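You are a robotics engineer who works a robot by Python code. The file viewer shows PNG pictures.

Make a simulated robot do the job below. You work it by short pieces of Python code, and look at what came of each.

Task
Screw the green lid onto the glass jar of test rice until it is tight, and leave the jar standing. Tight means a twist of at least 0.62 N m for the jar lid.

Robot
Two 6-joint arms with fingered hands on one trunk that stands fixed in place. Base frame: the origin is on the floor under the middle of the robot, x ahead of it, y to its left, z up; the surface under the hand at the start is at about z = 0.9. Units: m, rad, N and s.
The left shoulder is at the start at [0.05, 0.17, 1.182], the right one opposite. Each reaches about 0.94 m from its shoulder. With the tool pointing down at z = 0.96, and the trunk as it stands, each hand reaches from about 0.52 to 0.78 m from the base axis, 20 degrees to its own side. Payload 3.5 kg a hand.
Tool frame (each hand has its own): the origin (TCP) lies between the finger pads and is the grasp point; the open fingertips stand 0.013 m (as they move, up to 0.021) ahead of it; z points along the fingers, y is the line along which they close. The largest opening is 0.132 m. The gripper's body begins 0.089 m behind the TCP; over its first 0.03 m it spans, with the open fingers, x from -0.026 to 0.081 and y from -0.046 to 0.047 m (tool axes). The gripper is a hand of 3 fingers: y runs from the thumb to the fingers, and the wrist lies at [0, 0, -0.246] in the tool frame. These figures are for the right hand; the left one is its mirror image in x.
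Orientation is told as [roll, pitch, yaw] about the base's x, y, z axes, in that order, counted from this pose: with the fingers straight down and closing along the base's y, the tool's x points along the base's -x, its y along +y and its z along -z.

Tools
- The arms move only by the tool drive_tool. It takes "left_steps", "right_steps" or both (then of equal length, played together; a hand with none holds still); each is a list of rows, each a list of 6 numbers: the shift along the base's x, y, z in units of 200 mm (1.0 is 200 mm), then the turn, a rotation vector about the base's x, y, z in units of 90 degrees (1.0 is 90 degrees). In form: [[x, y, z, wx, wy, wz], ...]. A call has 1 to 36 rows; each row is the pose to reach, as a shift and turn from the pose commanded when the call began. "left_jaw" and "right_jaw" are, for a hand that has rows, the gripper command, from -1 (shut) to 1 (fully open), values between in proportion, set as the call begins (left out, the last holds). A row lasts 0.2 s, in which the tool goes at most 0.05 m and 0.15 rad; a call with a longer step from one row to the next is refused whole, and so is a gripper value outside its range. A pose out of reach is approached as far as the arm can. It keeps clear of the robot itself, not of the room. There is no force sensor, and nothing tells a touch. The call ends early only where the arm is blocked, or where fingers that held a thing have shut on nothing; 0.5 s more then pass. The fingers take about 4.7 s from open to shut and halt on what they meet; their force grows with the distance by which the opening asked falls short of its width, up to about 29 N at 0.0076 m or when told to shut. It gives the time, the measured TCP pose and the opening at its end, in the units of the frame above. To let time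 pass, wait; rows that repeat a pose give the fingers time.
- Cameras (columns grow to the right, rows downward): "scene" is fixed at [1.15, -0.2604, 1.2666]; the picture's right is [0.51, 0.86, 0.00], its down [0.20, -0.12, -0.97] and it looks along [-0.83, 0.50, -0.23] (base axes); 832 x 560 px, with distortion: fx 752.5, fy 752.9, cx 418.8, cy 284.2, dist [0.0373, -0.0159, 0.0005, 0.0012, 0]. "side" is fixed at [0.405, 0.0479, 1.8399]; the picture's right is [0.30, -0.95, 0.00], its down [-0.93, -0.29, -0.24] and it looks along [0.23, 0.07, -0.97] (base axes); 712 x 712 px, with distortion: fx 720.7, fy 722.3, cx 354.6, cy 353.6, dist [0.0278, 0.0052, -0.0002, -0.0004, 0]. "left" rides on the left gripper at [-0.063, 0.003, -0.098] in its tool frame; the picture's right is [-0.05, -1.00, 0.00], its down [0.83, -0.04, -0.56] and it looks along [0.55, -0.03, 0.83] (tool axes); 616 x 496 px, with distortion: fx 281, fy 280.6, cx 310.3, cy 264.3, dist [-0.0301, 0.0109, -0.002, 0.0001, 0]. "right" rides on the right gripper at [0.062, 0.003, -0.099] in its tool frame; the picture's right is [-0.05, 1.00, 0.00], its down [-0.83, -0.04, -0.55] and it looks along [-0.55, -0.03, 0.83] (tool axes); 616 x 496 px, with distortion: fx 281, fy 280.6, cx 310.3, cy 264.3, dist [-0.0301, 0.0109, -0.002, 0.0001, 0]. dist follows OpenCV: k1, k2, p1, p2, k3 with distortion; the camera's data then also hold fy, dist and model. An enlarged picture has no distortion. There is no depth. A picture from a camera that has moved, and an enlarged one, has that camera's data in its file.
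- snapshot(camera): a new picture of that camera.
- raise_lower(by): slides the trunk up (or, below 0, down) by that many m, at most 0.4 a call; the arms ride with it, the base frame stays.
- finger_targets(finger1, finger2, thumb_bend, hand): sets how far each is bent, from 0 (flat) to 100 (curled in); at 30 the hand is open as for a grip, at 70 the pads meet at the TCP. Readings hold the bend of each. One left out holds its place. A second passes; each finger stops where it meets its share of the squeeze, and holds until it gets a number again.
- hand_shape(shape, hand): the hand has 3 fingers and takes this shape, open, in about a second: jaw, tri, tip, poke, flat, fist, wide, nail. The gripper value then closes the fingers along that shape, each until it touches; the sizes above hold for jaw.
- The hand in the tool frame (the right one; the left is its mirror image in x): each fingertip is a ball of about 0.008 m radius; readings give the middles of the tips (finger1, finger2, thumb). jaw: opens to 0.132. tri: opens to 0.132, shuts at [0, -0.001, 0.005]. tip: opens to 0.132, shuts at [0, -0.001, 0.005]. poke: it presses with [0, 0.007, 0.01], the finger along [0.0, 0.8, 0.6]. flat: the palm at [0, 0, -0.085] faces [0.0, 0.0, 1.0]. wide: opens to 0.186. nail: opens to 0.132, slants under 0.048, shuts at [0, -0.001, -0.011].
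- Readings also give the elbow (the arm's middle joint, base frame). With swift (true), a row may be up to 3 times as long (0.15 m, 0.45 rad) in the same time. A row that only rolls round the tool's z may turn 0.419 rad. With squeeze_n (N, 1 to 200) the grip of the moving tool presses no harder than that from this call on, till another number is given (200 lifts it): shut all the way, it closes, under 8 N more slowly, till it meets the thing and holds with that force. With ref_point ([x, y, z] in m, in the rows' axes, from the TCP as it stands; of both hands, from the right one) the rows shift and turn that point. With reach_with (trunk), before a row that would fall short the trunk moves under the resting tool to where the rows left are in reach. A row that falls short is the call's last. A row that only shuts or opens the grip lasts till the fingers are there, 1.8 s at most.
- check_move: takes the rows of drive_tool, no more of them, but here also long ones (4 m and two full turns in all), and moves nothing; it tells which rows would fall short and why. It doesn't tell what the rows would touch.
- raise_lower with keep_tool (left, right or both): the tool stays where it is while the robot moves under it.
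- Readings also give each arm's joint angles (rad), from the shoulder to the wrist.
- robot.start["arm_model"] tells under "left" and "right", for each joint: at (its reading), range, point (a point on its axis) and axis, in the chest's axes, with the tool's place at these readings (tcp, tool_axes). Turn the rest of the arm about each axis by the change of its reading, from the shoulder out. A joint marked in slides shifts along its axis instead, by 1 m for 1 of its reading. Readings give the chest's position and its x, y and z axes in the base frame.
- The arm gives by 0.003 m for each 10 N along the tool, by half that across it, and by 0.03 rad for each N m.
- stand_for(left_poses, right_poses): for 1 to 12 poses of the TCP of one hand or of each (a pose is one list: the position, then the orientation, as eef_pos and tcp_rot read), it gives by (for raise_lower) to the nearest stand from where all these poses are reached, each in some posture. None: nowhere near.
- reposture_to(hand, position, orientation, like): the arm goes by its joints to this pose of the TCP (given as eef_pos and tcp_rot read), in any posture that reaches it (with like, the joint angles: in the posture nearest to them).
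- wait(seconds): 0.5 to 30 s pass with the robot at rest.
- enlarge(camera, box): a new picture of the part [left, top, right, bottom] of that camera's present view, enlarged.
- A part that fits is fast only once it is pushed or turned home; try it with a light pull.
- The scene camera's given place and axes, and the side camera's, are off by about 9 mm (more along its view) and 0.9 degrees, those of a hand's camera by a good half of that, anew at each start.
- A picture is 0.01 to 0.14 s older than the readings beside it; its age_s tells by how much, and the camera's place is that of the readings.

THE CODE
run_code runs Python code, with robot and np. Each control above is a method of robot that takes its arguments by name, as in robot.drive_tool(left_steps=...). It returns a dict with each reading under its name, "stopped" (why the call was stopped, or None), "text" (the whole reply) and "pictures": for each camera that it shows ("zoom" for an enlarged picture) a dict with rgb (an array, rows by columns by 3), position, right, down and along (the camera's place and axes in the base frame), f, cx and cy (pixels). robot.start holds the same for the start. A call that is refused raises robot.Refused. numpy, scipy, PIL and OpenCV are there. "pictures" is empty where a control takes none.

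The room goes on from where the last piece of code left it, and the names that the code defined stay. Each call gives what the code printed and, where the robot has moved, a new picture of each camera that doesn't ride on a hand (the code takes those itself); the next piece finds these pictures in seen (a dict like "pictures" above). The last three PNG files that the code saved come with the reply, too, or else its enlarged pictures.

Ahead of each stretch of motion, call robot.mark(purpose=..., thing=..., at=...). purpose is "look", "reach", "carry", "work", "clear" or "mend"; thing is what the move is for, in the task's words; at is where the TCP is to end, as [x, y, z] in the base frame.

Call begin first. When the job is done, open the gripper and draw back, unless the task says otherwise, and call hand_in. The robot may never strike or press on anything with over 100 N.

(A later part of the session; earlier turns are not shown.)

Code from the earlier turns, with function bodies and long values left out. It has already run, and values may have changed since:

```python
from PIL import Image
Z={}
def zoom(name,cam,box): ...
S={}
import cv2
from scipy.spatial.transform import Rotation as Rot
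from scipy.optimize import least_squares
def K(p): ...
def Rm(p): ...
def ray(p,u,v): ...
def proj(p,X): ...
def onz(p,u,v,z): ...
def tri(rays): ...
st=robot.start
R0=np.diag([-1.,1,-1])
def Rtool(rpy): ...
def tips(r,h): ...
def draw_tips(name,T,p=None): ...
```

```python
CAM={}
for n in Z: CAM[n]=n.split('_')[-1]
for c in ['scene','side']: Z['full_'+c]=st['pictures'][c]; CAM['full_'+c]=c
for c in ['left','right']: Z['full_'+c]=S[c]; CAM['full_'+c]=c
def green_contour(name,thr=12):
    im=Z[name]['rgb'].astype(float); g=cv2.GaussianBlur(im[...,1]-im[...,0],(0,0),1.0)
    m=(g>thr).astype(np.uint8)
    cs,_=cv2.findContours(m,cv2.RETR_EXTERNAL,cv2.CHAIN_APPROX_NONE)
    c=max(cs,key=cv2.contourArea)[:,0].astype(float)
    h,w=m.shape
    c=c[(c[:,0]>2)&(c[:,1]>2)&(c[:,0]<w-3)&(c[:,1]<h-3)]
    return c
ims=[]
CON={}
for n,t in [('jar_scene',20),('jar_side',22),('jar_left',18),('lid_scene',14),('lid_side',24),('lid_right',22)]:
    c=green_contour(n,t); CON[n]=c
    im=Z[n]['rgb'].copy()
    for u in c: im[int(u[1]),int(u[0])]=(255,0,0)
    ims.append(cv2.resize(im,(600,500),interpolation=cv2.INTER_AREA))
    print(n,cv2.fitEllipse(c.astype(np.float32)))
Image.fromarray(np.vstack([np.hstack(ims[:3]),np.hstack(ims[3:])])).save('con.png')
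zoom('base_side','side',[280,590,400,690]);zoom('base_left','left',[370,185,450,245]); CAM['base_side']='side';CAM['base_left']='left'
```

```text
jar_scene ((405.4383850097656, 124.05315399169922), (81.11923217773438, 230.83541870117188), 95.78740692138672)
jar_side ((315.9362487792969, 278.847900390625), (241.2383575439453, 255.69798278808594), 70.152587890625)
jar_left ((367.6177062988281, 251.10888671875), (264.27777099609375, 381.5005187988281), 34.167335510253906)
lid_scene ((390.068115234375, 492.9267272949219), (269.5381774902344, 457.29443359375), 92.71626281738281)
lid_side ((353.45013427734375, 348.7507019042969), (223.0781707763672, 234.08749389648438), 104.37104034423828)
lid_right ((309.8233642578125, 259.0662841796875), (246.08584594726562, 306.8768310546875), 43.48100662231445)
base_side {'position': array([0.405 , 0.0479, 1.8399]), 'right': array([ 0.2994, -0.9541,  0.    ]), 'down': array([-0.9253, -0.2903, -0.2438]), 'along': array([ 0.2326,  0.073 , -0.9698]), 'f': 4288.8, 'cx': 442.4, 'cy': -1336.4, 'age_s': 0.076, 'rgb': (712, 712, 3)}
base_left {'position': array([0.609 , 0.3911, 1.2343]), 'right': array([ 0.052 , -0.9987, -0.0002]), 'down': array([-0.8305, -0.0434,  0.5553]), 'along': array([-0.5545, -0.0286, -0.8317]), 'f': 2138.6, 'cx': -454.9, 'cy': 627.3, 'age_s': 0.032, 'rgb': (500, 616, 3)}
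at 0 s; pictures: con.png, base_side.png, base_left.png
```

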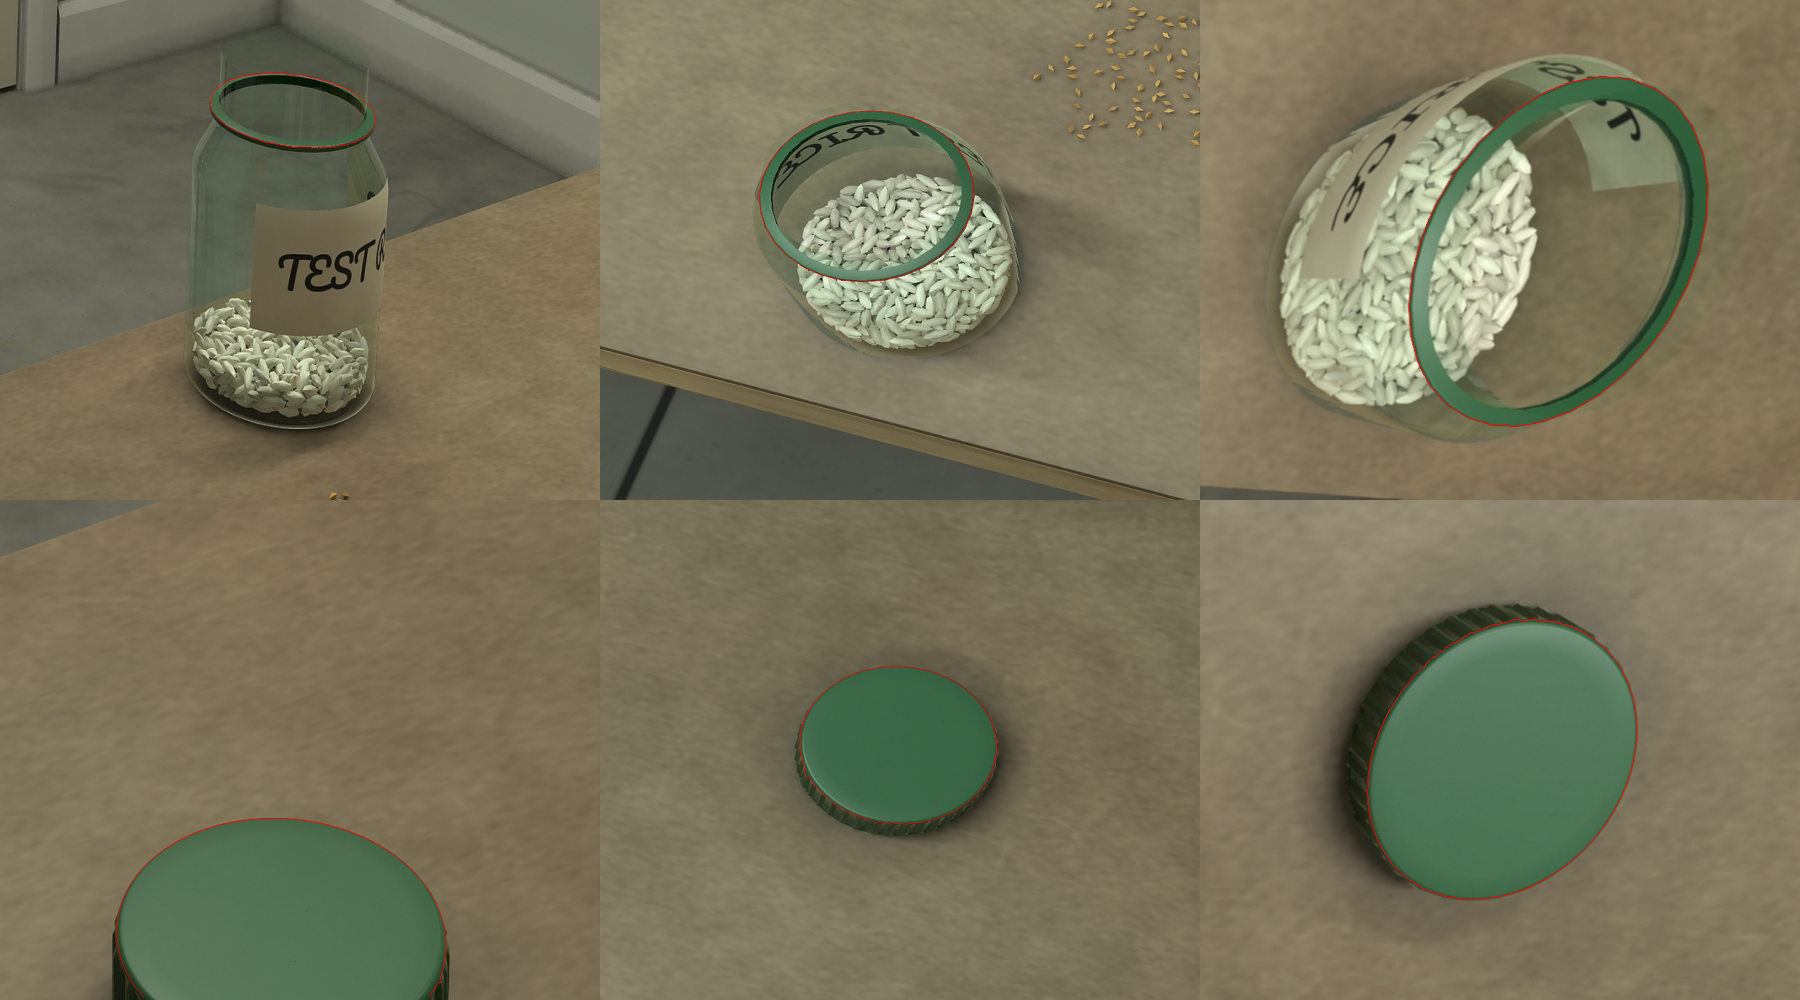

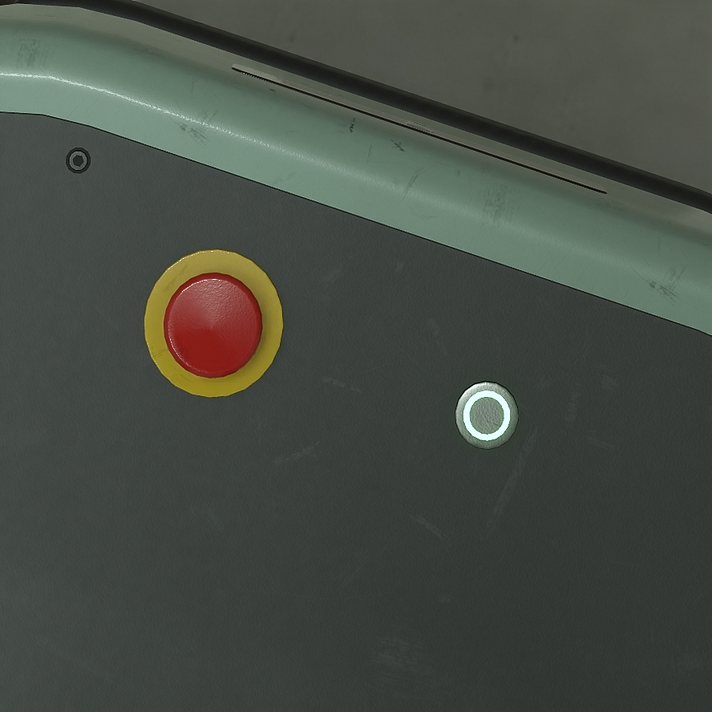

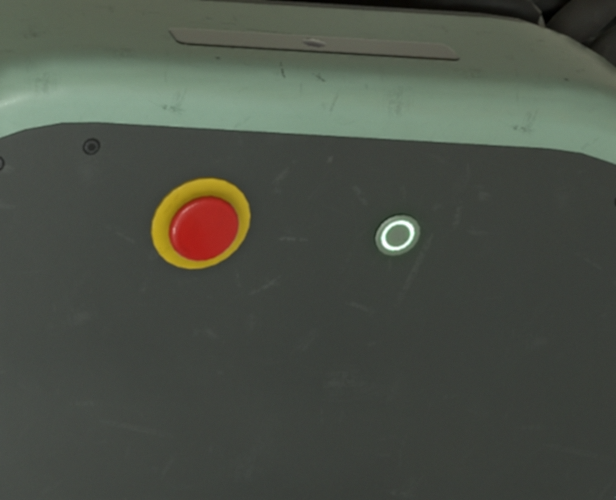

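```python
CN=['scene','side','left','right']
def corr(p,e):
    R=Rm(p); q=dict(p)
    q['position']=np.array(p['position'])+R.T@e[:3]
    R2=(R.T@Rot.from_rotvec(e[3:]).as_matrix()).T
    q['right'],q['down'],q['along']=R2; return q
def rays(p,uv):
    d=p.get('dist',None)
    n=cv2.undistortPoints(np.array(uv,float).reshape(-1,1,2),K(p),None if d is None else np.array(d,float))[:,0]
    r=np.c_[n,np.ones(len(n))]@Rm(p); return np.array(p['position']),r/np.linalg.norm(r,axis=1)[:,None]
TL,TR=tips(st,'left'),tips(st,'right')
KNOWN=[('rt_scene',(103,466),TR[2],4),('rt_scene',(744,448),TR[1],4),('rt_scene',(708,437),TR[0],5),
('lt_scene',(625,452),TL[0],3),('lt_scene',(553,440),TL[1],3),('lt_scene',(155,486),TL[2],4),
('rt_side',(147,497),TR[0],7),('rt_side',(185,358),TR[1],7),('lt_side',(432,456),TL[2],9),
('lt_left',(91.5,217.5),TL[0],2.5),('lt_left',(108,278),TL[1],2.5),('lt_left',(518.5,273),TL[2],2.5),
('rt_right',(527,220.5),TR[0],2.5),('rt_right',(510,281.5),TR[1],2.5),('rt_right',(93.5,275.5),TR[2],2.5)]
PTS={}
for k,(a,b,c) in zip('ABCDEFG',[((456,90),(585,391),(243,447)),((309,97),(641,331),(343,409)),((133,349),(475,181),(483,204)),((635,425),(177,339),(131,277)),((535,550),(111,256),(204,171)),((245,531),(260,161),(412,109)),((618,334),(271,365),(140,332))]):
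    PTS['cr'+k]=[('cr_side',a,3),('cr_scene',b,3),('cr_right',c,3)]
PTS['led']=[('base_side',(486.5,415.5),2),('base_left',(398,235),3)]
PTS['estop']=[('base_side',(214,323),2),('base_left',(201,223),3)]
PTS['screw']=[('full_side',(614,382),1),('rt_right',(222,169),1)]
PTS['tile']=[('full_side',(499,252),1.5),('rt_right',(388.5,260),1.5)]
PTS['foot']=[('full_scene',(742.5,412),1.5),('lt_left',(138,47.5),2)]
CIRC={'ring':['jar_scene','jar_side','jar_left'],'lid':['lid_scene','lid_side','lid_right']}
EDGE=[('jar_scene',(0,421)),('jar_scene',(831,187)),('lid_scene',(0,64)),('lid_scene',(222,0)),('jar_side',(0,493)),('jar_side',(690,708)),('lt_side',(0,475)),('lt_side',(711,699)),('lt_left',(0,81)),('lt_left',(615,121.5)),('rt_right',(120,37)),('rt_right',(600,1))]
def BA():
    names=list(PTS)
    x0=np.r_[np.zeros(24),0.893,0.56,[0.62,0.263,0.975,0.026],[0.7,0.034,0.908,0.026]]
    x0=np.r_[x0,np.concatenate([tri([ray(Z[n],*u) for n,u,s in PTS[k]])[0] for k in names])]
    def f(x,verbose=False):
        E={c:x[6*i:6*i+6] for i,c in enumerate(CN)}
        used=set([k[0] for k in KNOWN]+[o[0] for k in names for o in PTS[k]]+sum(CIRC.values(),[])+[e[0] for e in EDGE])
        P={n:corr(Z[n],E[CAM[n]]) for n in used}; res=[]
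        for c in CN:
            s=1 if c in('scene','side') else .6
            res+=list(E[c]/(s*np.array([.006,.006,.010,.011,.011,.011])))
        for n,u,X,s in KNOWN:
            d=(proj(P[n],X)[0]-u); res+=list(d/s)
            if verbose: print('known',n,d.round(1))
        for i,k in enumerate(names):
            X=x[34+3*i:37+3*i]
            for n,u,s in PTS[k]:
                d=proj(P[n],X)[0]-u; res+=list(d/s)
                if verbose and np.abs(d/s).max()>1: print(k,n,d.round(1))
            if k.startswith('cr'): res.append((X[2]-x[24]-0.001)/0.0005)
        for j,k in enumerate(['ring','lid']):
            c=x[26+4*j:30+4*j]
            for n in CIRC[k]:
                uv=CON[n][::max(1,len(CON[n])//16)]; o,r=rays(P[n],uv)
                Q=o+r*((c[2]-o[2])/r[:,2])[:,None]
                d=np.linalg.norm(Q[:,:2]-c[:2],axis=1)-c[3]; res+=list(d/0.001)
                if verbose: print(k,n,d.mean().round(4),d.std().round(4))
        for n,u in EDGE:
            d=onz(P[n],*u,x[24])[0]-x[25]; res.append(d/0.0015)
            if verbose: print('edge',n,round(d,4))
        return np.array(res)
    s=least_squares(f,x0,x_scale=0.005); f(s.x,True)
    sd=np.sqrt(np.diag(np.linalg.inv(s.jac.T@s.jac)))
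    E={c:s.x[6*i:6*i+6] for i,c in enumerate(CN)}
    print(E); print('table z, edge x',s.x[24:26],sd[24:26]); print('ring',s.x[26:30],sd[26:30]); print('lid',s.x[30:34],sd[30:34])
    return E,s.x
E,X=BA()
```

```text
known rt_scene [-4.7  1.7]
known rt_scene [8.6 0.2]
known rt_scene [7.2 4.9]
known lt_scene [ 2.2 -0.1]
known lt_scene [-2.5 -0.5]
known lt_scene [-5.1 -0.6]
known rt_side [1.2 0.8]
known rt_side [-0.6 -2. ]
known lt_side [-5.6 -0.8]
known lt_left [-0.7 -0.3]
known lt_left [0.6 1.5]
known lt_left [1.4 0.7]
known rt_right [-0.2  0.7]
known rt_right [0.5 1. ]
known rt_right [-0.7 -0.5]
tile rt_right [-0.4  1.6]
ring jar_scene -0.0 0.0002
ring jar_side 0.0001 0.0002
ring jar_left -0.0 0.0001
lid lid_scene 0.0001 0.0003
lid lid_side -0.0001 0.0001
lid lid_right -0.0 0.0002
edge jar_scene -0.0005
edge jar_scene -0.0009
edge lid_scene 0.0006
edge lid_scene 0.0002
edge jar_side -0.0005
edge jar_side 0.0003
edge lt_side -0.0009
edge lt_side -0.0007
edge lt_left 0.0003
edge lt_left 0.0006
edge rt_right 0.001
edge rt_right 0.0003
{'scene': array([-0.0005,  0.0058,  0.0018,  0.01  , -0.0073, -0.0091]), 'side': array([ 0.0009,  0.0008,  0.0121, -0.0007,  0.0085, -0.0075]), 'left': array([-0.0008,  0.0064, -0.0098, -0.0048, -0.0009, -0.0084]), 'right': array([ 0.0028,  0.0052, -0.0054, -0.0031, -0.0052,  0.0038])}
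table z, edge x [0.8999 0.5703] [0.0009 0.001 ]
ring [0.6192 0.2565 0.9778 0.0263] [0.0007 0.0007 0.0006 0.0001]
lid [0.7006 0.0304 0.9142 0.0261] [0.0009 0.0007 0.001  0.0002]
at 0 s; pictures: none, as the robot has not moved
```

```python
def C(n): return corr(Z[n],E[CAM[n]])
JAR=X[26:28].copy(); LID=X[30:32].copy()
def tang(p,u,v,c):
    o,r=ray(p,u,v); t=((c-o[:2])@r[:2])/(r[:2]@r[:2]); Q=o+t*r
    return np.array([np.linalg.norm(Q[:2]-c),Q[2]])
p=C('jar_scene')
for nm,u in [('neck top L',(306,57)),('neck top R',(512,75)),('shoulder L',(267,180)),('shoulder R',(538,200)),('bot L',(256,405)),('bot R',(519,435))]: print(nm,tang(p,*u,JAR))
def circ(im,p,c,z,r,col=(255,0,0),s=1):
    a=np.linspace(0,2*np.pi,60); uv=proj(p,np.c_[c[0]+r*np.cos(a),c[1]+r*np.sin(a),np.full(60,z)])
    for u in uv: cv2.circle(im,(int(round((u[0]+.5)*s-.5)),int(round((u[1]+.5)*s-.5))),1,col,-1)
im=cv2.resize(Z['lid_right']['rgb'],None,fx=2,fy=2,interpolation=cv2.INTER_CUBIC); im=np.clip((im/255.)**0.6*255,0,255).astype(np.uint8)
circ(im,C('lid_right'),LID,0.900,0.0265,s=2); circ(im,C('lid_right'),LID,0.9142,0.0261,(0,0,255),s=2)
Image.fromarray(im).save('a.png')
zoom('neck_scene','scene',[555,372,630,422]); CAM['neck_scene']='scene'
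im=Z['neck_scene']['rgb'].astype(float); im=np.clip((im-50)*3,0,255).astype(np.uint8); circ(im,C('neck_scene'),JAR,0.992,0.0235); Image.fromarray(im).save('neck_scene.png')

AM=st['arm_model']; CH=np.array(st['chest position'])
def fk(h,q):
    m=AM[h]; R=np.eye(3); t=np.zeros(3); pts=[]
    for i in range(7):
        a=np.array(m['axis'][i]); p=np.array(m['point'][i]); d=q[i]-m['at'][i]
        pts.append(R@p+t+CH)
        if m['slides'][i]: t=t+R@(a*d)
        else:
            Ri=Rot.from_rotvec(a*d).as_matrix(); t=t+R@(p-Ri@p); R=R@Ri
    return R@np.array(m['tcp'])+t+CH, R@np.array(m['tool_axes']).T, pts
def ik(h,P,R,q0):
    idx=[0,1,3,4,5,6]
    def f(x):
        q=np.zeros(7); q[idx]=x; p,r,_=fk(h,q)
        return np.r_[p-P,0.2*Rot.from_matrix(r@R.T).as_rotvec()]
    s=least_squares(f,np.array(q0)[idx]); q=np.zeros(7); q[idx]=s.x; return q
def Rside(az,tilt):
    az,tilt=np.radians([az,tilt]); z=np.array([np.cos(az)*np.cos(tilt),np.sin(az)*np.cos(tilt),-np.sin(tilt)])
    y=np.array([np.sin(az),-np.cos(az),0]); return np.c_[np.cross(y,z),y,z]
RR=Rside(50,8); PG=np.r_[JAR,0.938]
q=st['right_joint angles']; Ra=Rtool(st['right_tcp_rot']); rv=Rot.from_matrix(RR@Ra.T).as_rotvec(); print(rv,np.linalg.norm(rv))
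P0=np.array(st['right_eef_pos']); P1=PG-0.09*RR[:,2]
for s in np.linspace(0,1,11):
    q=ik('right',P0+(P1-P0)*s,Rot.from_rotvec(rv*s).as_matrix()@Ra,q); print(round(s,1),q,fk('right',q)[2][5])
print(ik('right',PG,RR,q))
for P,yaw in [([*LID,0.922],1.1),([*LID,1.0],1.1),([*JAR,1.0],1.5),([*JAR,1.06],1.5)]:
    print(ik('left',np.array(P),Rtool([0,0,yaw]),st['left_joint angles']))
```

```text
neck top L [0.0235 0.9921]
neck top R [0.0232 0.9922]
shoulder L [0.031  0.9608]
shoulder R [0.0309 0.9624]
bot L [0.0308 0.9031]
bot R [0.0305 0.9031]
neck_scene {'position': array([ 1.15  , -0.2604,  1.2666]), 'right': array([0.514 , 0.8578, 0.    ]), 'down': array([ 0.2009, -0.1204, -0.9722]), 'along': array([-0.8339,  0.4997, -0.2342]), 'f': 8400.6, 'cx': -1515.1, 'cy': -972.8, 'age_s': 0.065, 'rgb': (563, 832, 3)}
[ 1.5662  0.7295 -1.7947] 2.491152467403971
0.0 [-0.0701  2.007   0.      0.245   0.0005 -2.0043 -1.4985] [ 0.6504 -0.1276  1.4643]
0.1 [-0.0562  1.962   0.      0.2373  0.1821 -2.0025 -1.2595] [ 0.6558 -0.1357  1.4339]
0.2 [-0.0418  1.9097  0.      0.2213  0.363  -1.958  -1.0338] [ 0.6535 -0.1446  1.3965]
0.3 [-0.0306  1.8485  0.      0.1977  0.5326 -1.8731 -0.8312] [ 0.6429 -0.1517  1.3527]
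0.4 [-0.0263  1.7767  0.      0.1678  0.6866 -1.7511 -0.6575] [ 0.6244 -0.1547  1.3035]
0.5 [-0.0335  1.6922  0.      0.1335  0.8278 -1.5951 -0.5153] [ 0.5983 -0.1514  1.2503]
0.6 [-0.0574  1.593   0.      0.0977  0.9656 -1.4073 -0.4073] [ 0.5659 -0.1401  1.1948]
0.7 [-0.1043  1.4786  0.      0.064   1.118  -1.19   -0.34  ] [ 0.5285 -0.1196  1.1388]
0.8 [-0.1818  1.3516  0.      0.037   1.3184 -0.9501 -0.3316] [ 0.488  -0.0891  1.084 ]
0.9 [-0.2962  1.2214  0.      0.0216  1.6315 -0.7081 -0.4292] [ 0.4461 -0.0487  1.0322]
1.0 [-0.4482  1.105   0.      0.0219  2.1733 -0.5181 -0.7328] [0.4051 0.0012 0.9849]
[-0.5252  1.1546  0.      0.102   2.2062 -0.4326 -0.7328]
[-0.2115  1.5483  0.      0.2462  0.0003 -1.5485  2.8824]
[-0.2115  1.6652  0.      0.249   0.0003 -1.6653  2.8824]
[ 0.1502  1.6796  0.      0.1597  0.0003 -1.6799  2.9207]
[ 0.1502  1.781   0.      0.1693  0.0003 -1.7813  2.9207]
at 0 s; pictures: a.png, neck_scene.png
```

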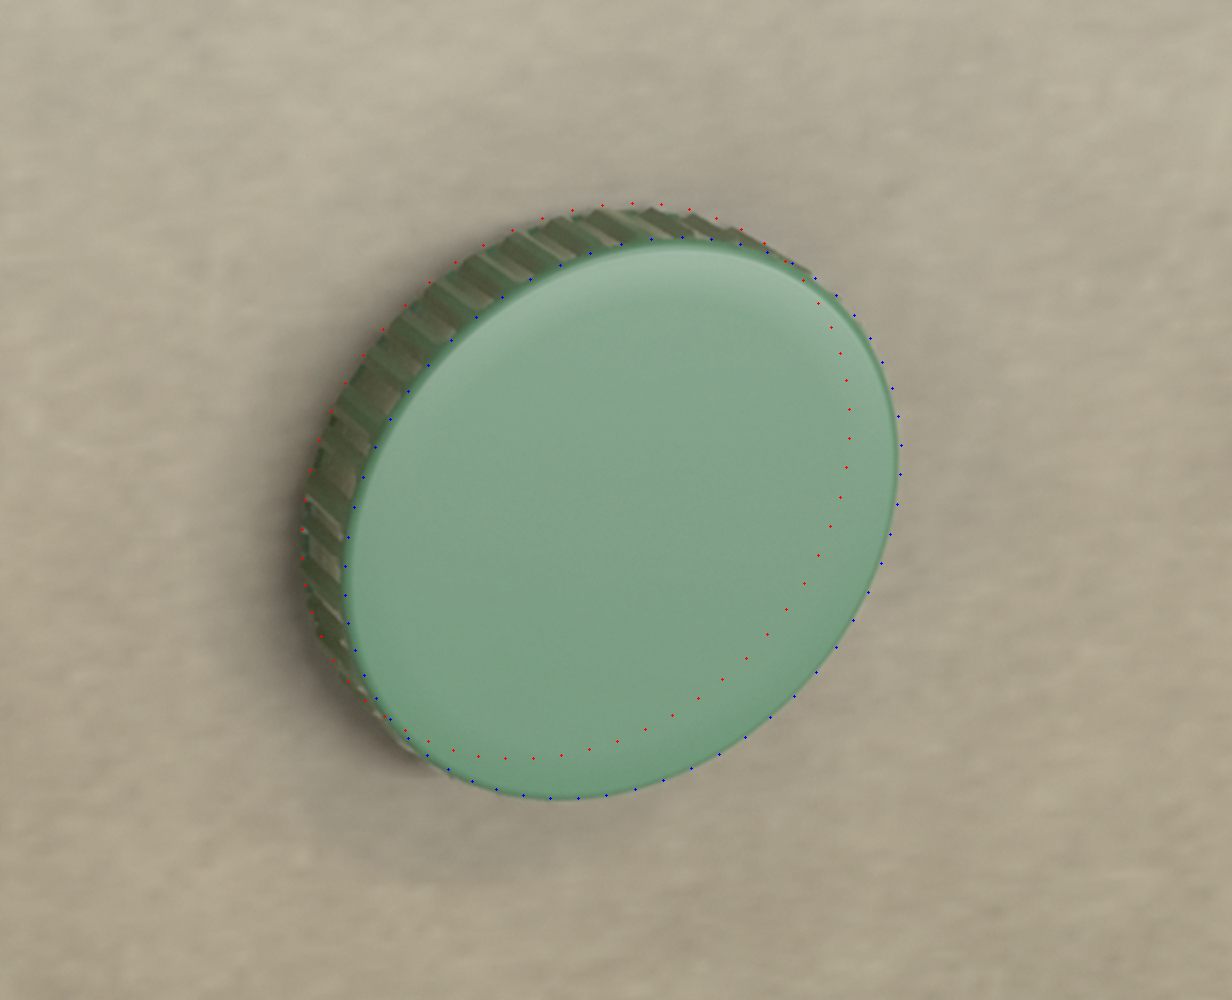

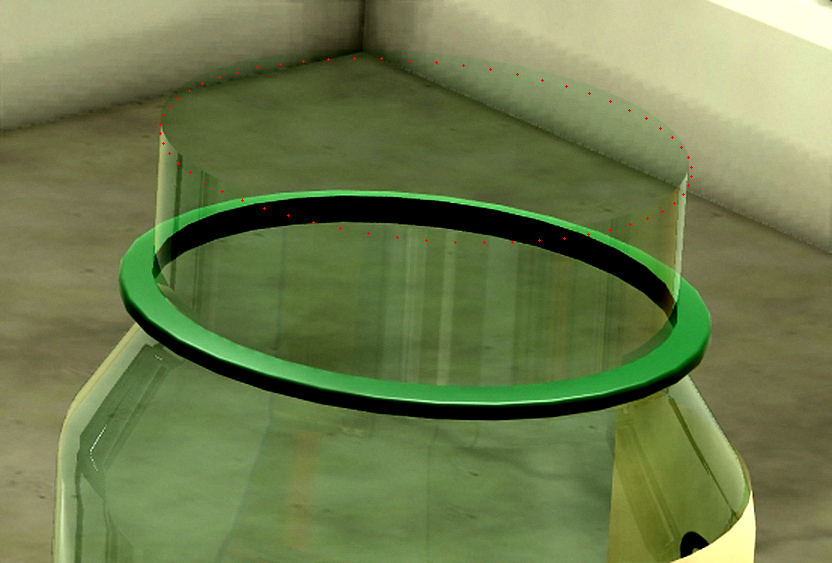

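```python
CMD={h:(np.array(st[h+'_eef_pos']),Rtool([0,0,0])) for h in ['left','right']}
def rows_for(h,poses):
    P0,Ra=CMD[h]
    return [list(np.r_[(P-P0)/0.2,Rot.from_matrix(R@Ra.T).as_rotvec()/(np.pi/2)]) for P,R in poses]
def trap(n,a=0.25):
    t=np.linspace(0,1,400); v=np.minimum(1,np.minimum(t,1-t)/a+0.05); s=np.cumsum(v); s=(s-s[0])/(s[-1]-s[0])
    return np.interp(np.arange(1,n+1)/n,t,s)
def bez(cp,ss):
    cp=np.array(cp); t=np.linspace(0,1,400)
    from scipy.special import comb
    m=len(cp)-1; Q=sum(comb(m,i)*(t**i*(1-t)**(m-i))[:,None]*cp[i] for i in range(m+1))
    L=np.r_[0,np.cumsum(np.linalg.norm(np.diff(Q,axis=0),axis=1))]; L/=L[-1]
    return np.c_[[np.interp(ss,L,Q[:,k]) for k in range(3)]].T
def show(r,hs=('left','right')):
    print('stopped',r['stopped'],'clock',r['clock'],'chest',r['chest position'])
    for h in hs:
        print(h,r[h+'_eef_pos'],r[h+'_tcp_rot'],'w',r[h+'_grip_width'],r[h+'_bend'],r[h+'_fingertips'],'q',r[h+'_joint angles'])
        print('   err',np.array(r[h+'_eef_pos'])-CMD[h][0],Rot.from_matrix(Rtool(r[h+'_tcp_rot'])@CMD[h][1].T).as_rotvec())
RR=Rside(50,8); PG=np.r_[JAR,0.935]
P0,Ra=CMD['right']; rv=Rot.from_matrix(RR@Ra.T).as_rotvec()
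n=26
Ps=bez([P0,P0+[-0.02,0.09,-0.13],PG-0.17*RR[:,2],PG],trap(n,0.3))
sr=np.r_[trap(21,0.18),np.ones(n-21)]
posesR=[(P,Rot.from_rotvec(rv*s).as_matrix()@Ra) for P,s in zip(Ps,sr)]
q=st['right_joint angles']
for P,R in posesR:
    q=ik('right',P,R,q); T=P+np.array([[.012,.06,.01],[-.012,.06,.01],[0,-.06,.01]])@R.T
    print(P,q,'tipz %.3f'%T[:,2].min(),'jar gap %.3f'%(np.linalg.norm(T[:,:2]-JAR,axis=1).min()-0.04))
print(np.abs(np.diff(np.r_[0,sr])).max()*np.linalg.norm(rv))
print(robot.check_move(right_steps=rows_for('right',posesR))['text'])
```

```text
[ 0.6508 -0.1256  1.2153] [-0.0664  2.0022  0.      0.2458  0.0188 -2.009  -1.4772] tipz 1.204 jar gap 0.282
[ 0.6499 -0.1218  1.21  ] [-0.0556  1.9925  0.      0.246   0.0652 -2.0135 -1.4222] tipz 1.197 jar gap 0.278
[ 0.6483 -0.116   1.202 ] [-0.038   1.977   0.      0.2454  0.1396 -2.0168 -1.3356] tipz 1.185 jar gap 0.272
[ 0.6458 -0.1081  1.1915] [-0.0149  1.955   0.      0.2423  0.2395 -2.0127 -1.2212] tipz 1.170 jar gap 0.264
[ 0.6424 -0.0979  1.1785] [ 0.006   1.9277  0.      0.235   0.3428 -1.9948 -1.1028] tipz 1.153 jar gap 0.255
[ 0.6377 -0.0853  1.1634] [ 0.0224  1.8952  0.      0.2234  0.4431 -1.9618 -0.9874] tipz 1.135 jar gap 0.245
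[ 0.6318 -0.0701  1.1461] [ 0.0335  1.8572  0.      0.2076  0.5389 -1.9136 -0.8773] tipz 1.115 jar gap 0.233
[ 0.6247 -0.0528  1.1275] [ 0.039   1.8138  0.      0.1882  0.6294 -1.8506 -0.7747] tipz 1.095 jar gap 0.220
[ 0.6173 -0.0347  1.1093] [ 0.0408  1.767   0.      0.167   0.715  -1.7762 -0.6816] tipz 1.075 jar gap 0.207
[ 0.6098 -0.0161  1.0916] [ 0.0381  1.7162  0.      0.1446  0.7966 -1.6908 -0.5984] tipz 1.058 jar gap 0.195
[0.6025 0.003  1.0745] [ 0.0298  1.6611  0.      0.1216  0.8757 -1.5945 -0.5256] tipz 1.041 jar gap 0.182
[0.5955 0.0227 1.0579] [ 0.0145  1.6012  0.      0.0988  0.9547 -1.4873 -0.4639] tipz 1.026 jar gap 0.169
[0.5891 0.043  1.0418] [-0.0092  1.5365  0.      0.077   1.0367 -1.3693 -0.4142] tipz 1.012 jar gap 0.157
[0.5835 0.064  1.0263] [-0.0431  1.4675  0.      0.0572  1.1265 -1.2409 -0.3783] tipz 1.000 jar gap 0.143
[0.579  0.0856 1.0113] [-0.0889  1.3954  0.      0.0408  1.2304 -1.1033 -0.3593] tipz 0.988 jar gap 0.130
[0.5759 0.1079 0.997 ] [-0.1477  1.3228  0.      0.0288  1.3571 -0.9593 -0.3622] tipz 0.978 jar gap 0.113
[0.5746 0.1309 0.9835] [-0.2199  1.2535  0.      0.0225  1.5181 -0.8137 -0.395 ] tipz 0.970 jar gap 0.090
[0.5757 0.1545 0.971 ] [-0.3021  1.1942  0.      0.0233  1.719  -0.6787 -0.4676] tipz 0.962 jar gap 0.068
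[0.5796 0.178  0.96  ] [-0.3797  1.1557  0.      0.0324  1.9207 -0.5783 -0.5667] tipz 0.950 jar gap 0.049
[0.5857 0.199  0.9514] [-0.4388  1.1372  0.      0.0459  2.0818 -0.5155 -0.659 ] tipz 0.939 jar gap 0.035
[0.5932 0.2166 0.9452] [-0.4758  1.1331  0.      0.0607  2.1687 -0.4816 -0.7137] tipz 0.932 jar gap 0.026
[0.6008 0.2307 0.941 ] [-0.496   1.1367  0.      0.0746  2.1918 -0.4645 -0.7302] tipz 0.928 jar gap 0.021
[0.6078 0.2415 0.9382] [-0.5095  1.1411  0.      0.0861  2.2049 -0.4521 -0.7384] tipz 0.925 jar gap 0.020
[0.6135 0.2493 0.9364] [-0.5181  1.1451  0.      0.0948  2.2114 -0.4434 -0.7418] tipz 0.923 jar gap 0.020
[0.6174 0.2542 0.9354] [-0.523   1.148   0.      0.1005  2.2143 -0.4381 -0.7427] tipz 0.922 jar gap 0.020
[0.6192 0.2565 0.935 ] [-0.5251  1.1494  0.      0.1032  2.2152 -0.4357 -0.7428] tipz 0.922 jar gap 0.021
0.14170352887484775
every row is in reach
right fingertips at the last pose, as now bent (base frame): [[0.679, 0.214, 0.947], [0.676, 0.211, 0.924], [0.563, 0.308, 0.936]]
at 0 s; pictures: scene, side
```

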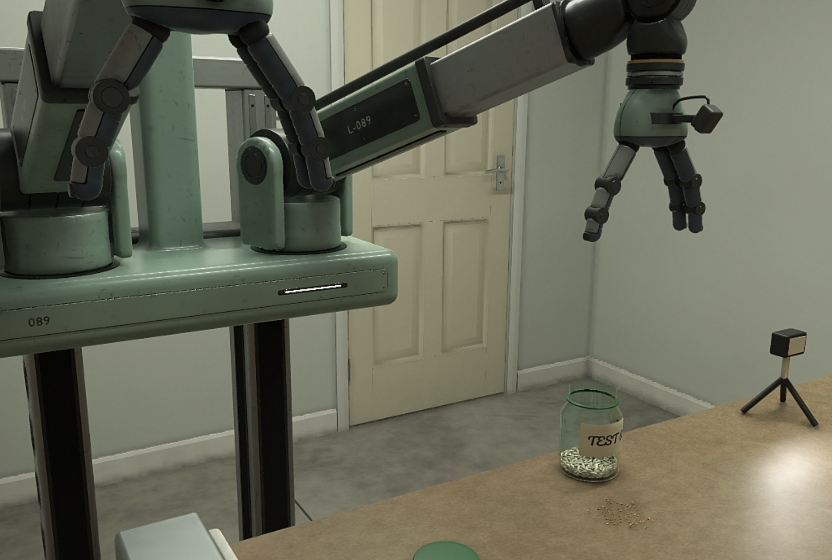

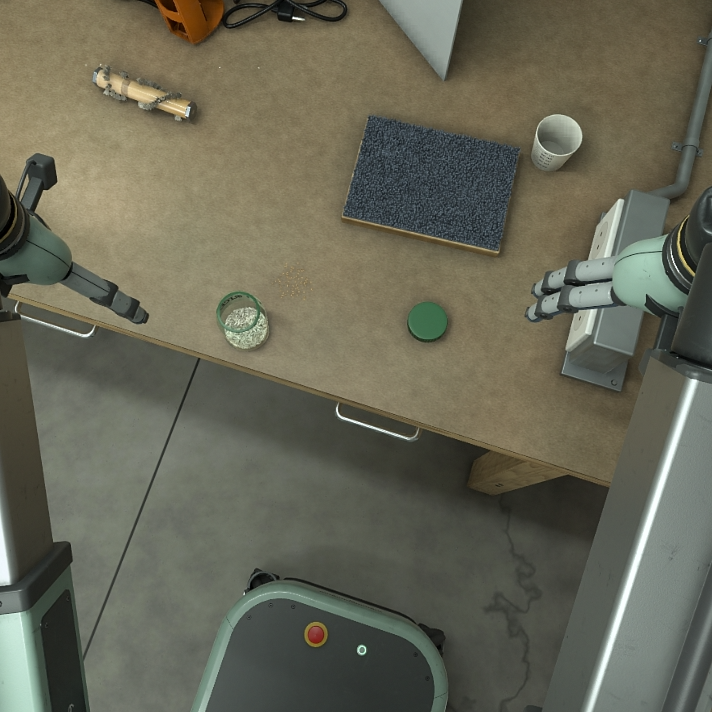

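```python
def go(h,poses,jaw=None,**kw):
    a={h+'_steps':[[float(v) for v in r] for r in rows_for(h,poses)]}
    if jaw is not None: a[h+'_jaw']=float(jaw)
    r=robot.drive_tool(**a,**kw); CMD[h]=(np.array(poses[-1][0]),poses[-1][1]); show(r); return r
def jawv(w): return 2*w/0.132-1
Ps=bez([P0,P0+[-0.02,0.08,-0.14],PG-0.17*RR[:,2],PG],trap(n,0.25))
posesR=[(P,Rot.from_rotvec(rv*s).as_matrix()@Ra) for P,s in zip(Ps,sr)]
robot.mark(purpose='reach',thing='glass jar of test rice',at=[float(v) for v in PG])
r=go('right',posesR,jawv(0.10)); print(r['text'])
def zm(name,box):
    cam=name.split('_')[-1]; p=robot.enlarge(camera=cam,box=[int(b) for b in box])['pictures']['zoom']; Z[name]=p; CAM[name]=cam
    Image.fromarray(p['rgb']).save(name+'.png'); return p
def snap(name):
    cam=name.split('_')[-1]; p=robot.snapshot(camera=cam)['pictures'][cam]; Z[name]=p; CAM[name]=cam
    Image.fromarray(p['rgb']).resize((1232,992),Image.LANCZOS).save(name+'.png'); return p
snap('g1_right')
zm('g1_side',[180,250,330,400]); draw_tips('g1_side',tips(r,'right'),C('g1_side'))
zm('g1_scene',[480,360,690,500]); draw_tips('g1_scene',tips(r,'right'),C('g1_scene'))
```

```text
stopped None clock 6.2 chest [-0.0006, 0.0009, 1.1825]
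left [0.5459, 0.388, 1.135] [0.0, 0.001, 0.001] w 0.1322 [30.0, 30.0, 30.0] [[-0.0118, 0.0741, 0.0046], [0.0125, 0.0742, 0.0047], [0.0003, -0.0749, 0.0036]] q [0.414, 1.925, 0.0, 0.157, 0.0, -1.925, 1.157]
   err [-0.0002  0.0003  0.0002] [-0.     0.001  0.001]
right [0.6172, 0.2561, 0.9357] [0.002, 1.429, -2.269] w 0.0975 [40.0, 40.0, 41.0] [[0.0118, 0.058, 0.0047], [-0.0116, 0.0576, 0.005], [-0.0001, -0.0594, 0.003]] q [-0.527, 1.152, 0.0, 0.099, 2.211, -0.431, -0.738]
   err [-0.002  -0.0004  0.0007] [-0.0018  0.0012 -0.0021]
clock: 6.2
left_eef_pos: [0.5459, 0.388, 1.135]
left_tcp_rot: [0.0, 0.001, 0.001]
left_grip_width: 0.1322
left_shape: jaw
left_bend: [30.0, 30.0, 30.0]
left_fingertips: [[-0.0118, 0.0741, 0.0046], [0.0125, 0.0742, 0.0047], [0.0003, -0.0749, 0.0036]]
left_joint angles: [0.414, 1.925, 0.0, 0.157, 0.0, -1.925, 1.157]
left_elbow: [0.4602, 0.3533, 1.3496]
right_eef_pos: [0.6172, 0.2561, 0.9357]
right_tcp_rot: [0.002, 1.429, -2.269]
right_grip_width: 0.0975
right_shape: jaw
right_bend: [40.0, 40.0, 41.0]
right_fingertips: [[0.0118, 0.058, 0.0047], [-0.0116, 0.0576, 0.005], [-0.0001, -0.0594, 0.003]]
right_joint angles: [-0.527, 1.152, 0.0, 0.099, 2.211, -0.431, -0.738]
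right_elbow: [0.3811, 0.0222, 1.0102]
right joints allow a turn about the tool's z of: [3.665, -2.269]
trunk travel left (down, up): [-0.667, 0.043]
chest position: [-0.0006, 0.0009, 1.1825]
chest axes: [[1.0, 0.0, -0.0001], [0.0, 1.0, -0.0006], [0.0001, 0.0006, 1.0]]
g1_side [0.6656 0.2236 0.9467] [467.1981 207.9704] 29.59407298149859
g1_side [0.6634 0.2215 0.9235] [479.2709 244.5665] 28.912328608482802
g1_side [0.5737 0.2966 0.9352] [101.3656 451.7083] 29.774260670129806
g1_scene [0.6656 0.2236 0.9467] [471.6157 366.518 ] 33.53900365641151
g1_scene [0.6634 0.2215 0.9235] [452.8525 454.0219] 33.25670364784336
g1_scene [0.5737 0.2966 0.9352] [431.2273 220.9387] 28.865825100929325
at 6 s; pictures: scene, side, g1_right.png, g1_side.png, g1_scene.png
```

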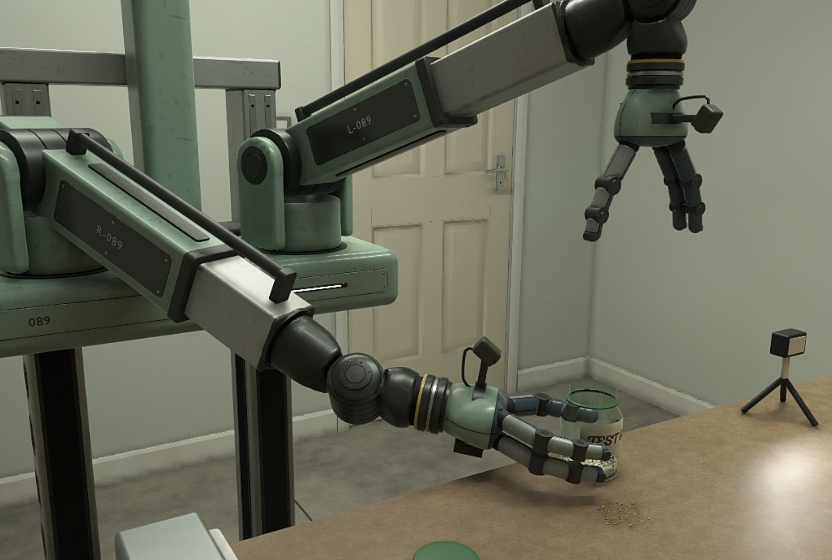

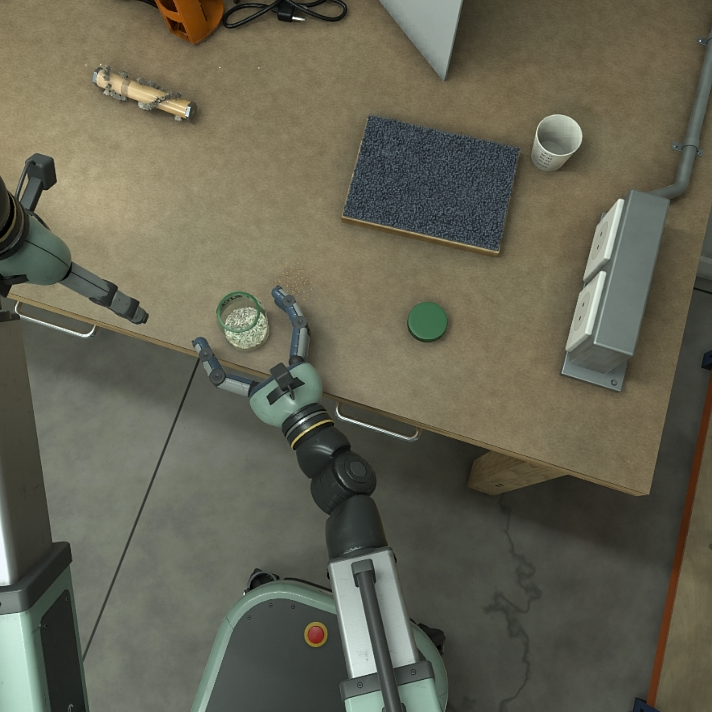

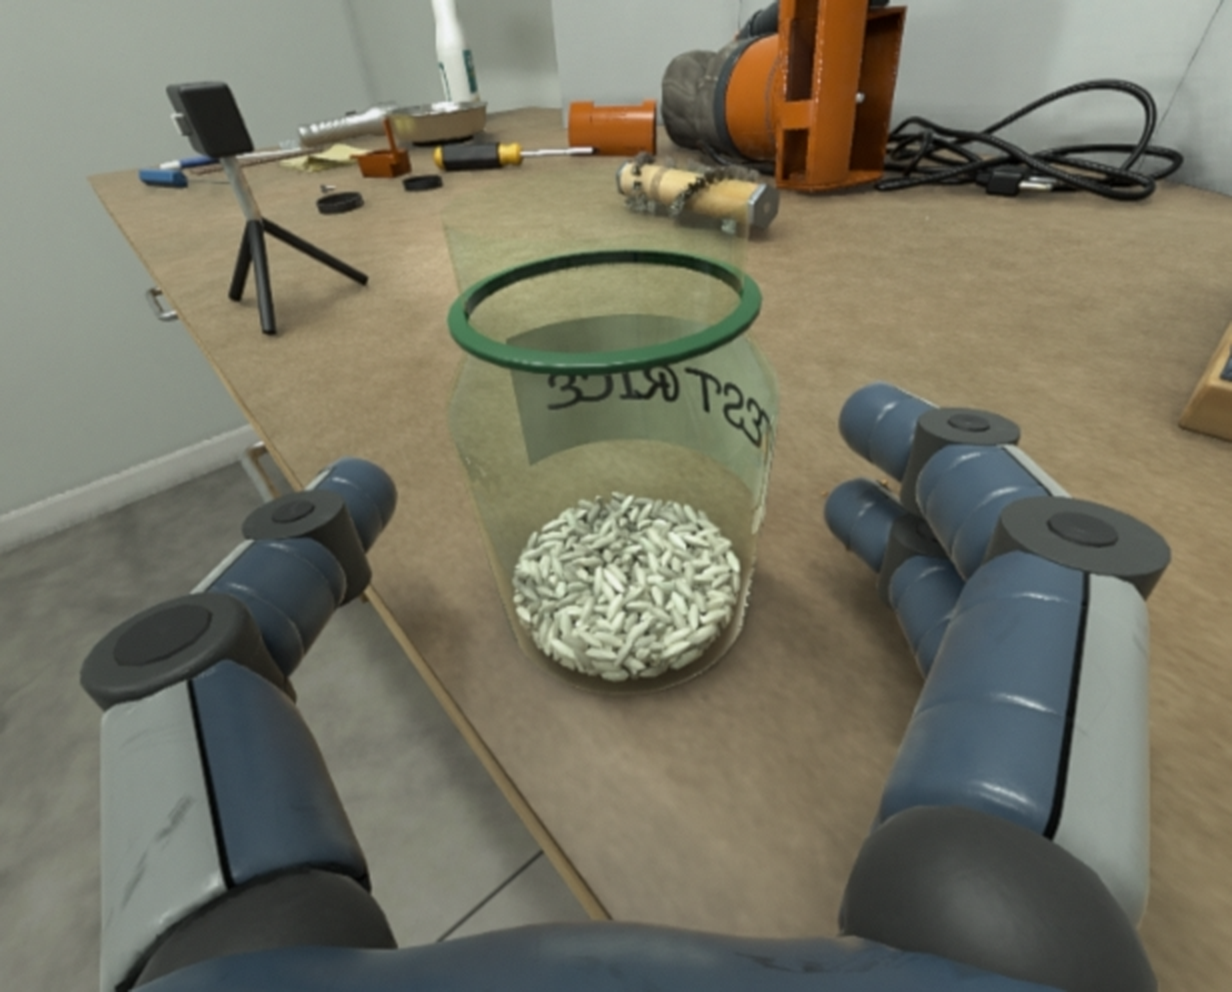

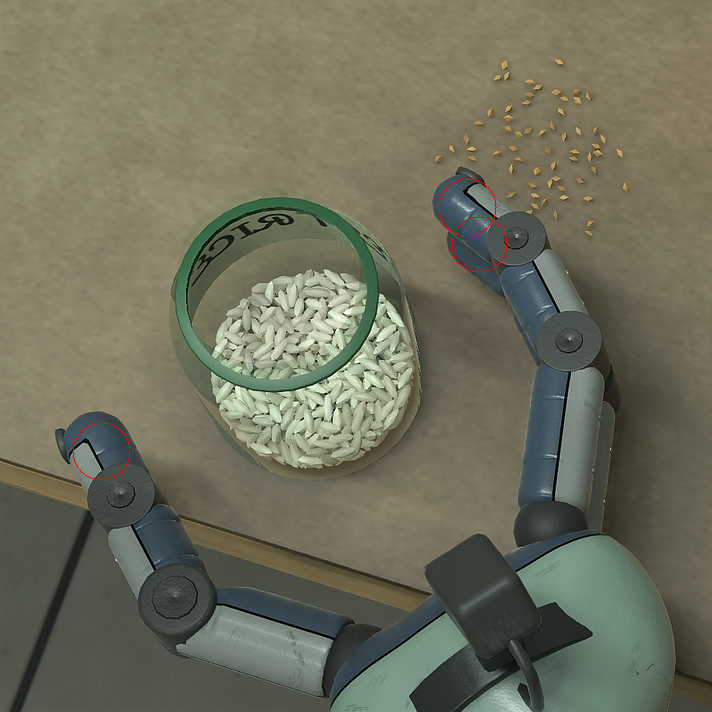

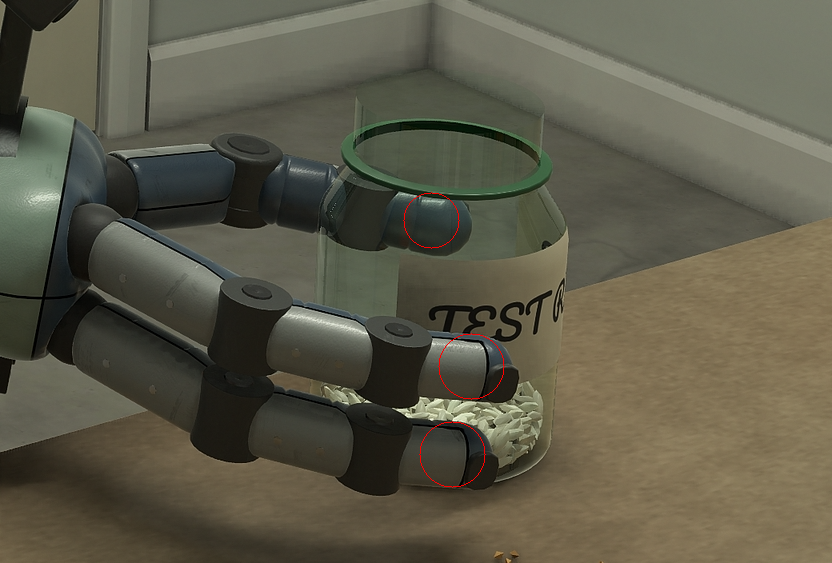

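```python
r_g1=r
fw=np.array([np.cos(np.radians(50)),np.sin(np.radians(50)),0])
PG2=PG+0.005*fw+0.0008*RR[:,1]
robot.mark(purpose='reach',thing='glass jar of test rice',at=[float(v) for v in PG2])
r=go('right',[(PG+(PG2-PG)*s,RR) for s in [.5,1,1,1,1,1,1]],-1); r_g2=r
snap('g2_right')
zm('g2_side',[180,250,330,400]); draw_tips('g2_side',tips(r,'right'),C('g2_side'))
zm('g2_scene',[480,360,690,500]); draw_tips('g2_scene',tips(r,'right'),C('g2_scene'))
```

```text
stopped None clock 8.3 chest [-0.0006, 0.0009, 1.1825]
left [0.5459, 0.388, 1.135] [0.0, 0.001, 0.001] w 0.1322 [30.0, 30.0, 30.0] [[-0.0118, 0.0741, 0.0046], [0.0125, 0.0742, 0.0047], [0.0003, -0.0749, 0.0036]] q [0.414, 1.925, 0.0, 0.157, 0.0, -1.925, 1.157]
   err [-0.0002  0.0003  0.0002] [-0.     0.001  0.001]
right [0.621, 0.2602, 0.9357] [0.0, 1.429, -2.269] w 0.0654 [55.0, 53.0, 47.0] [[0.0119, 0.033, 0.0048], [-0.0117, 0.0364, 0.0046], [-0.0002, -0.0469, 0.0046]] q [-0.529, 1.157, 0.0, 0.105, 2.206, -0.428, -0.731]
   err [-0.002   0.0004  0.0007] [-0.0017  0.0014 -0.0001]
g2_side [0.6504 0.2439 0.9468] [377.2354 236.816 ] 29.668239788723024
g2_side [0.6507 0.239  0.9235] [404.3055 267.5344] 28.966494618757068
g2_side [0.588  0.2938 0.9349] [130.1843 406.2818] 29.662486378625562
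g2_scene [0.6504 0.2439 0.9468] [489.5825 324.6649] 32.50322821496604
g2_scene [0.6507 0.239  0.9235] [469.9955 416.9999] 32.391876099140816
g2_scene [0.588  0.2938 0.9349] [459.8321 241.9349] 29.335980478988578
at 9 s; pictures: scene, side, g2_right.png, g2_side.png, g2_scene.png
```

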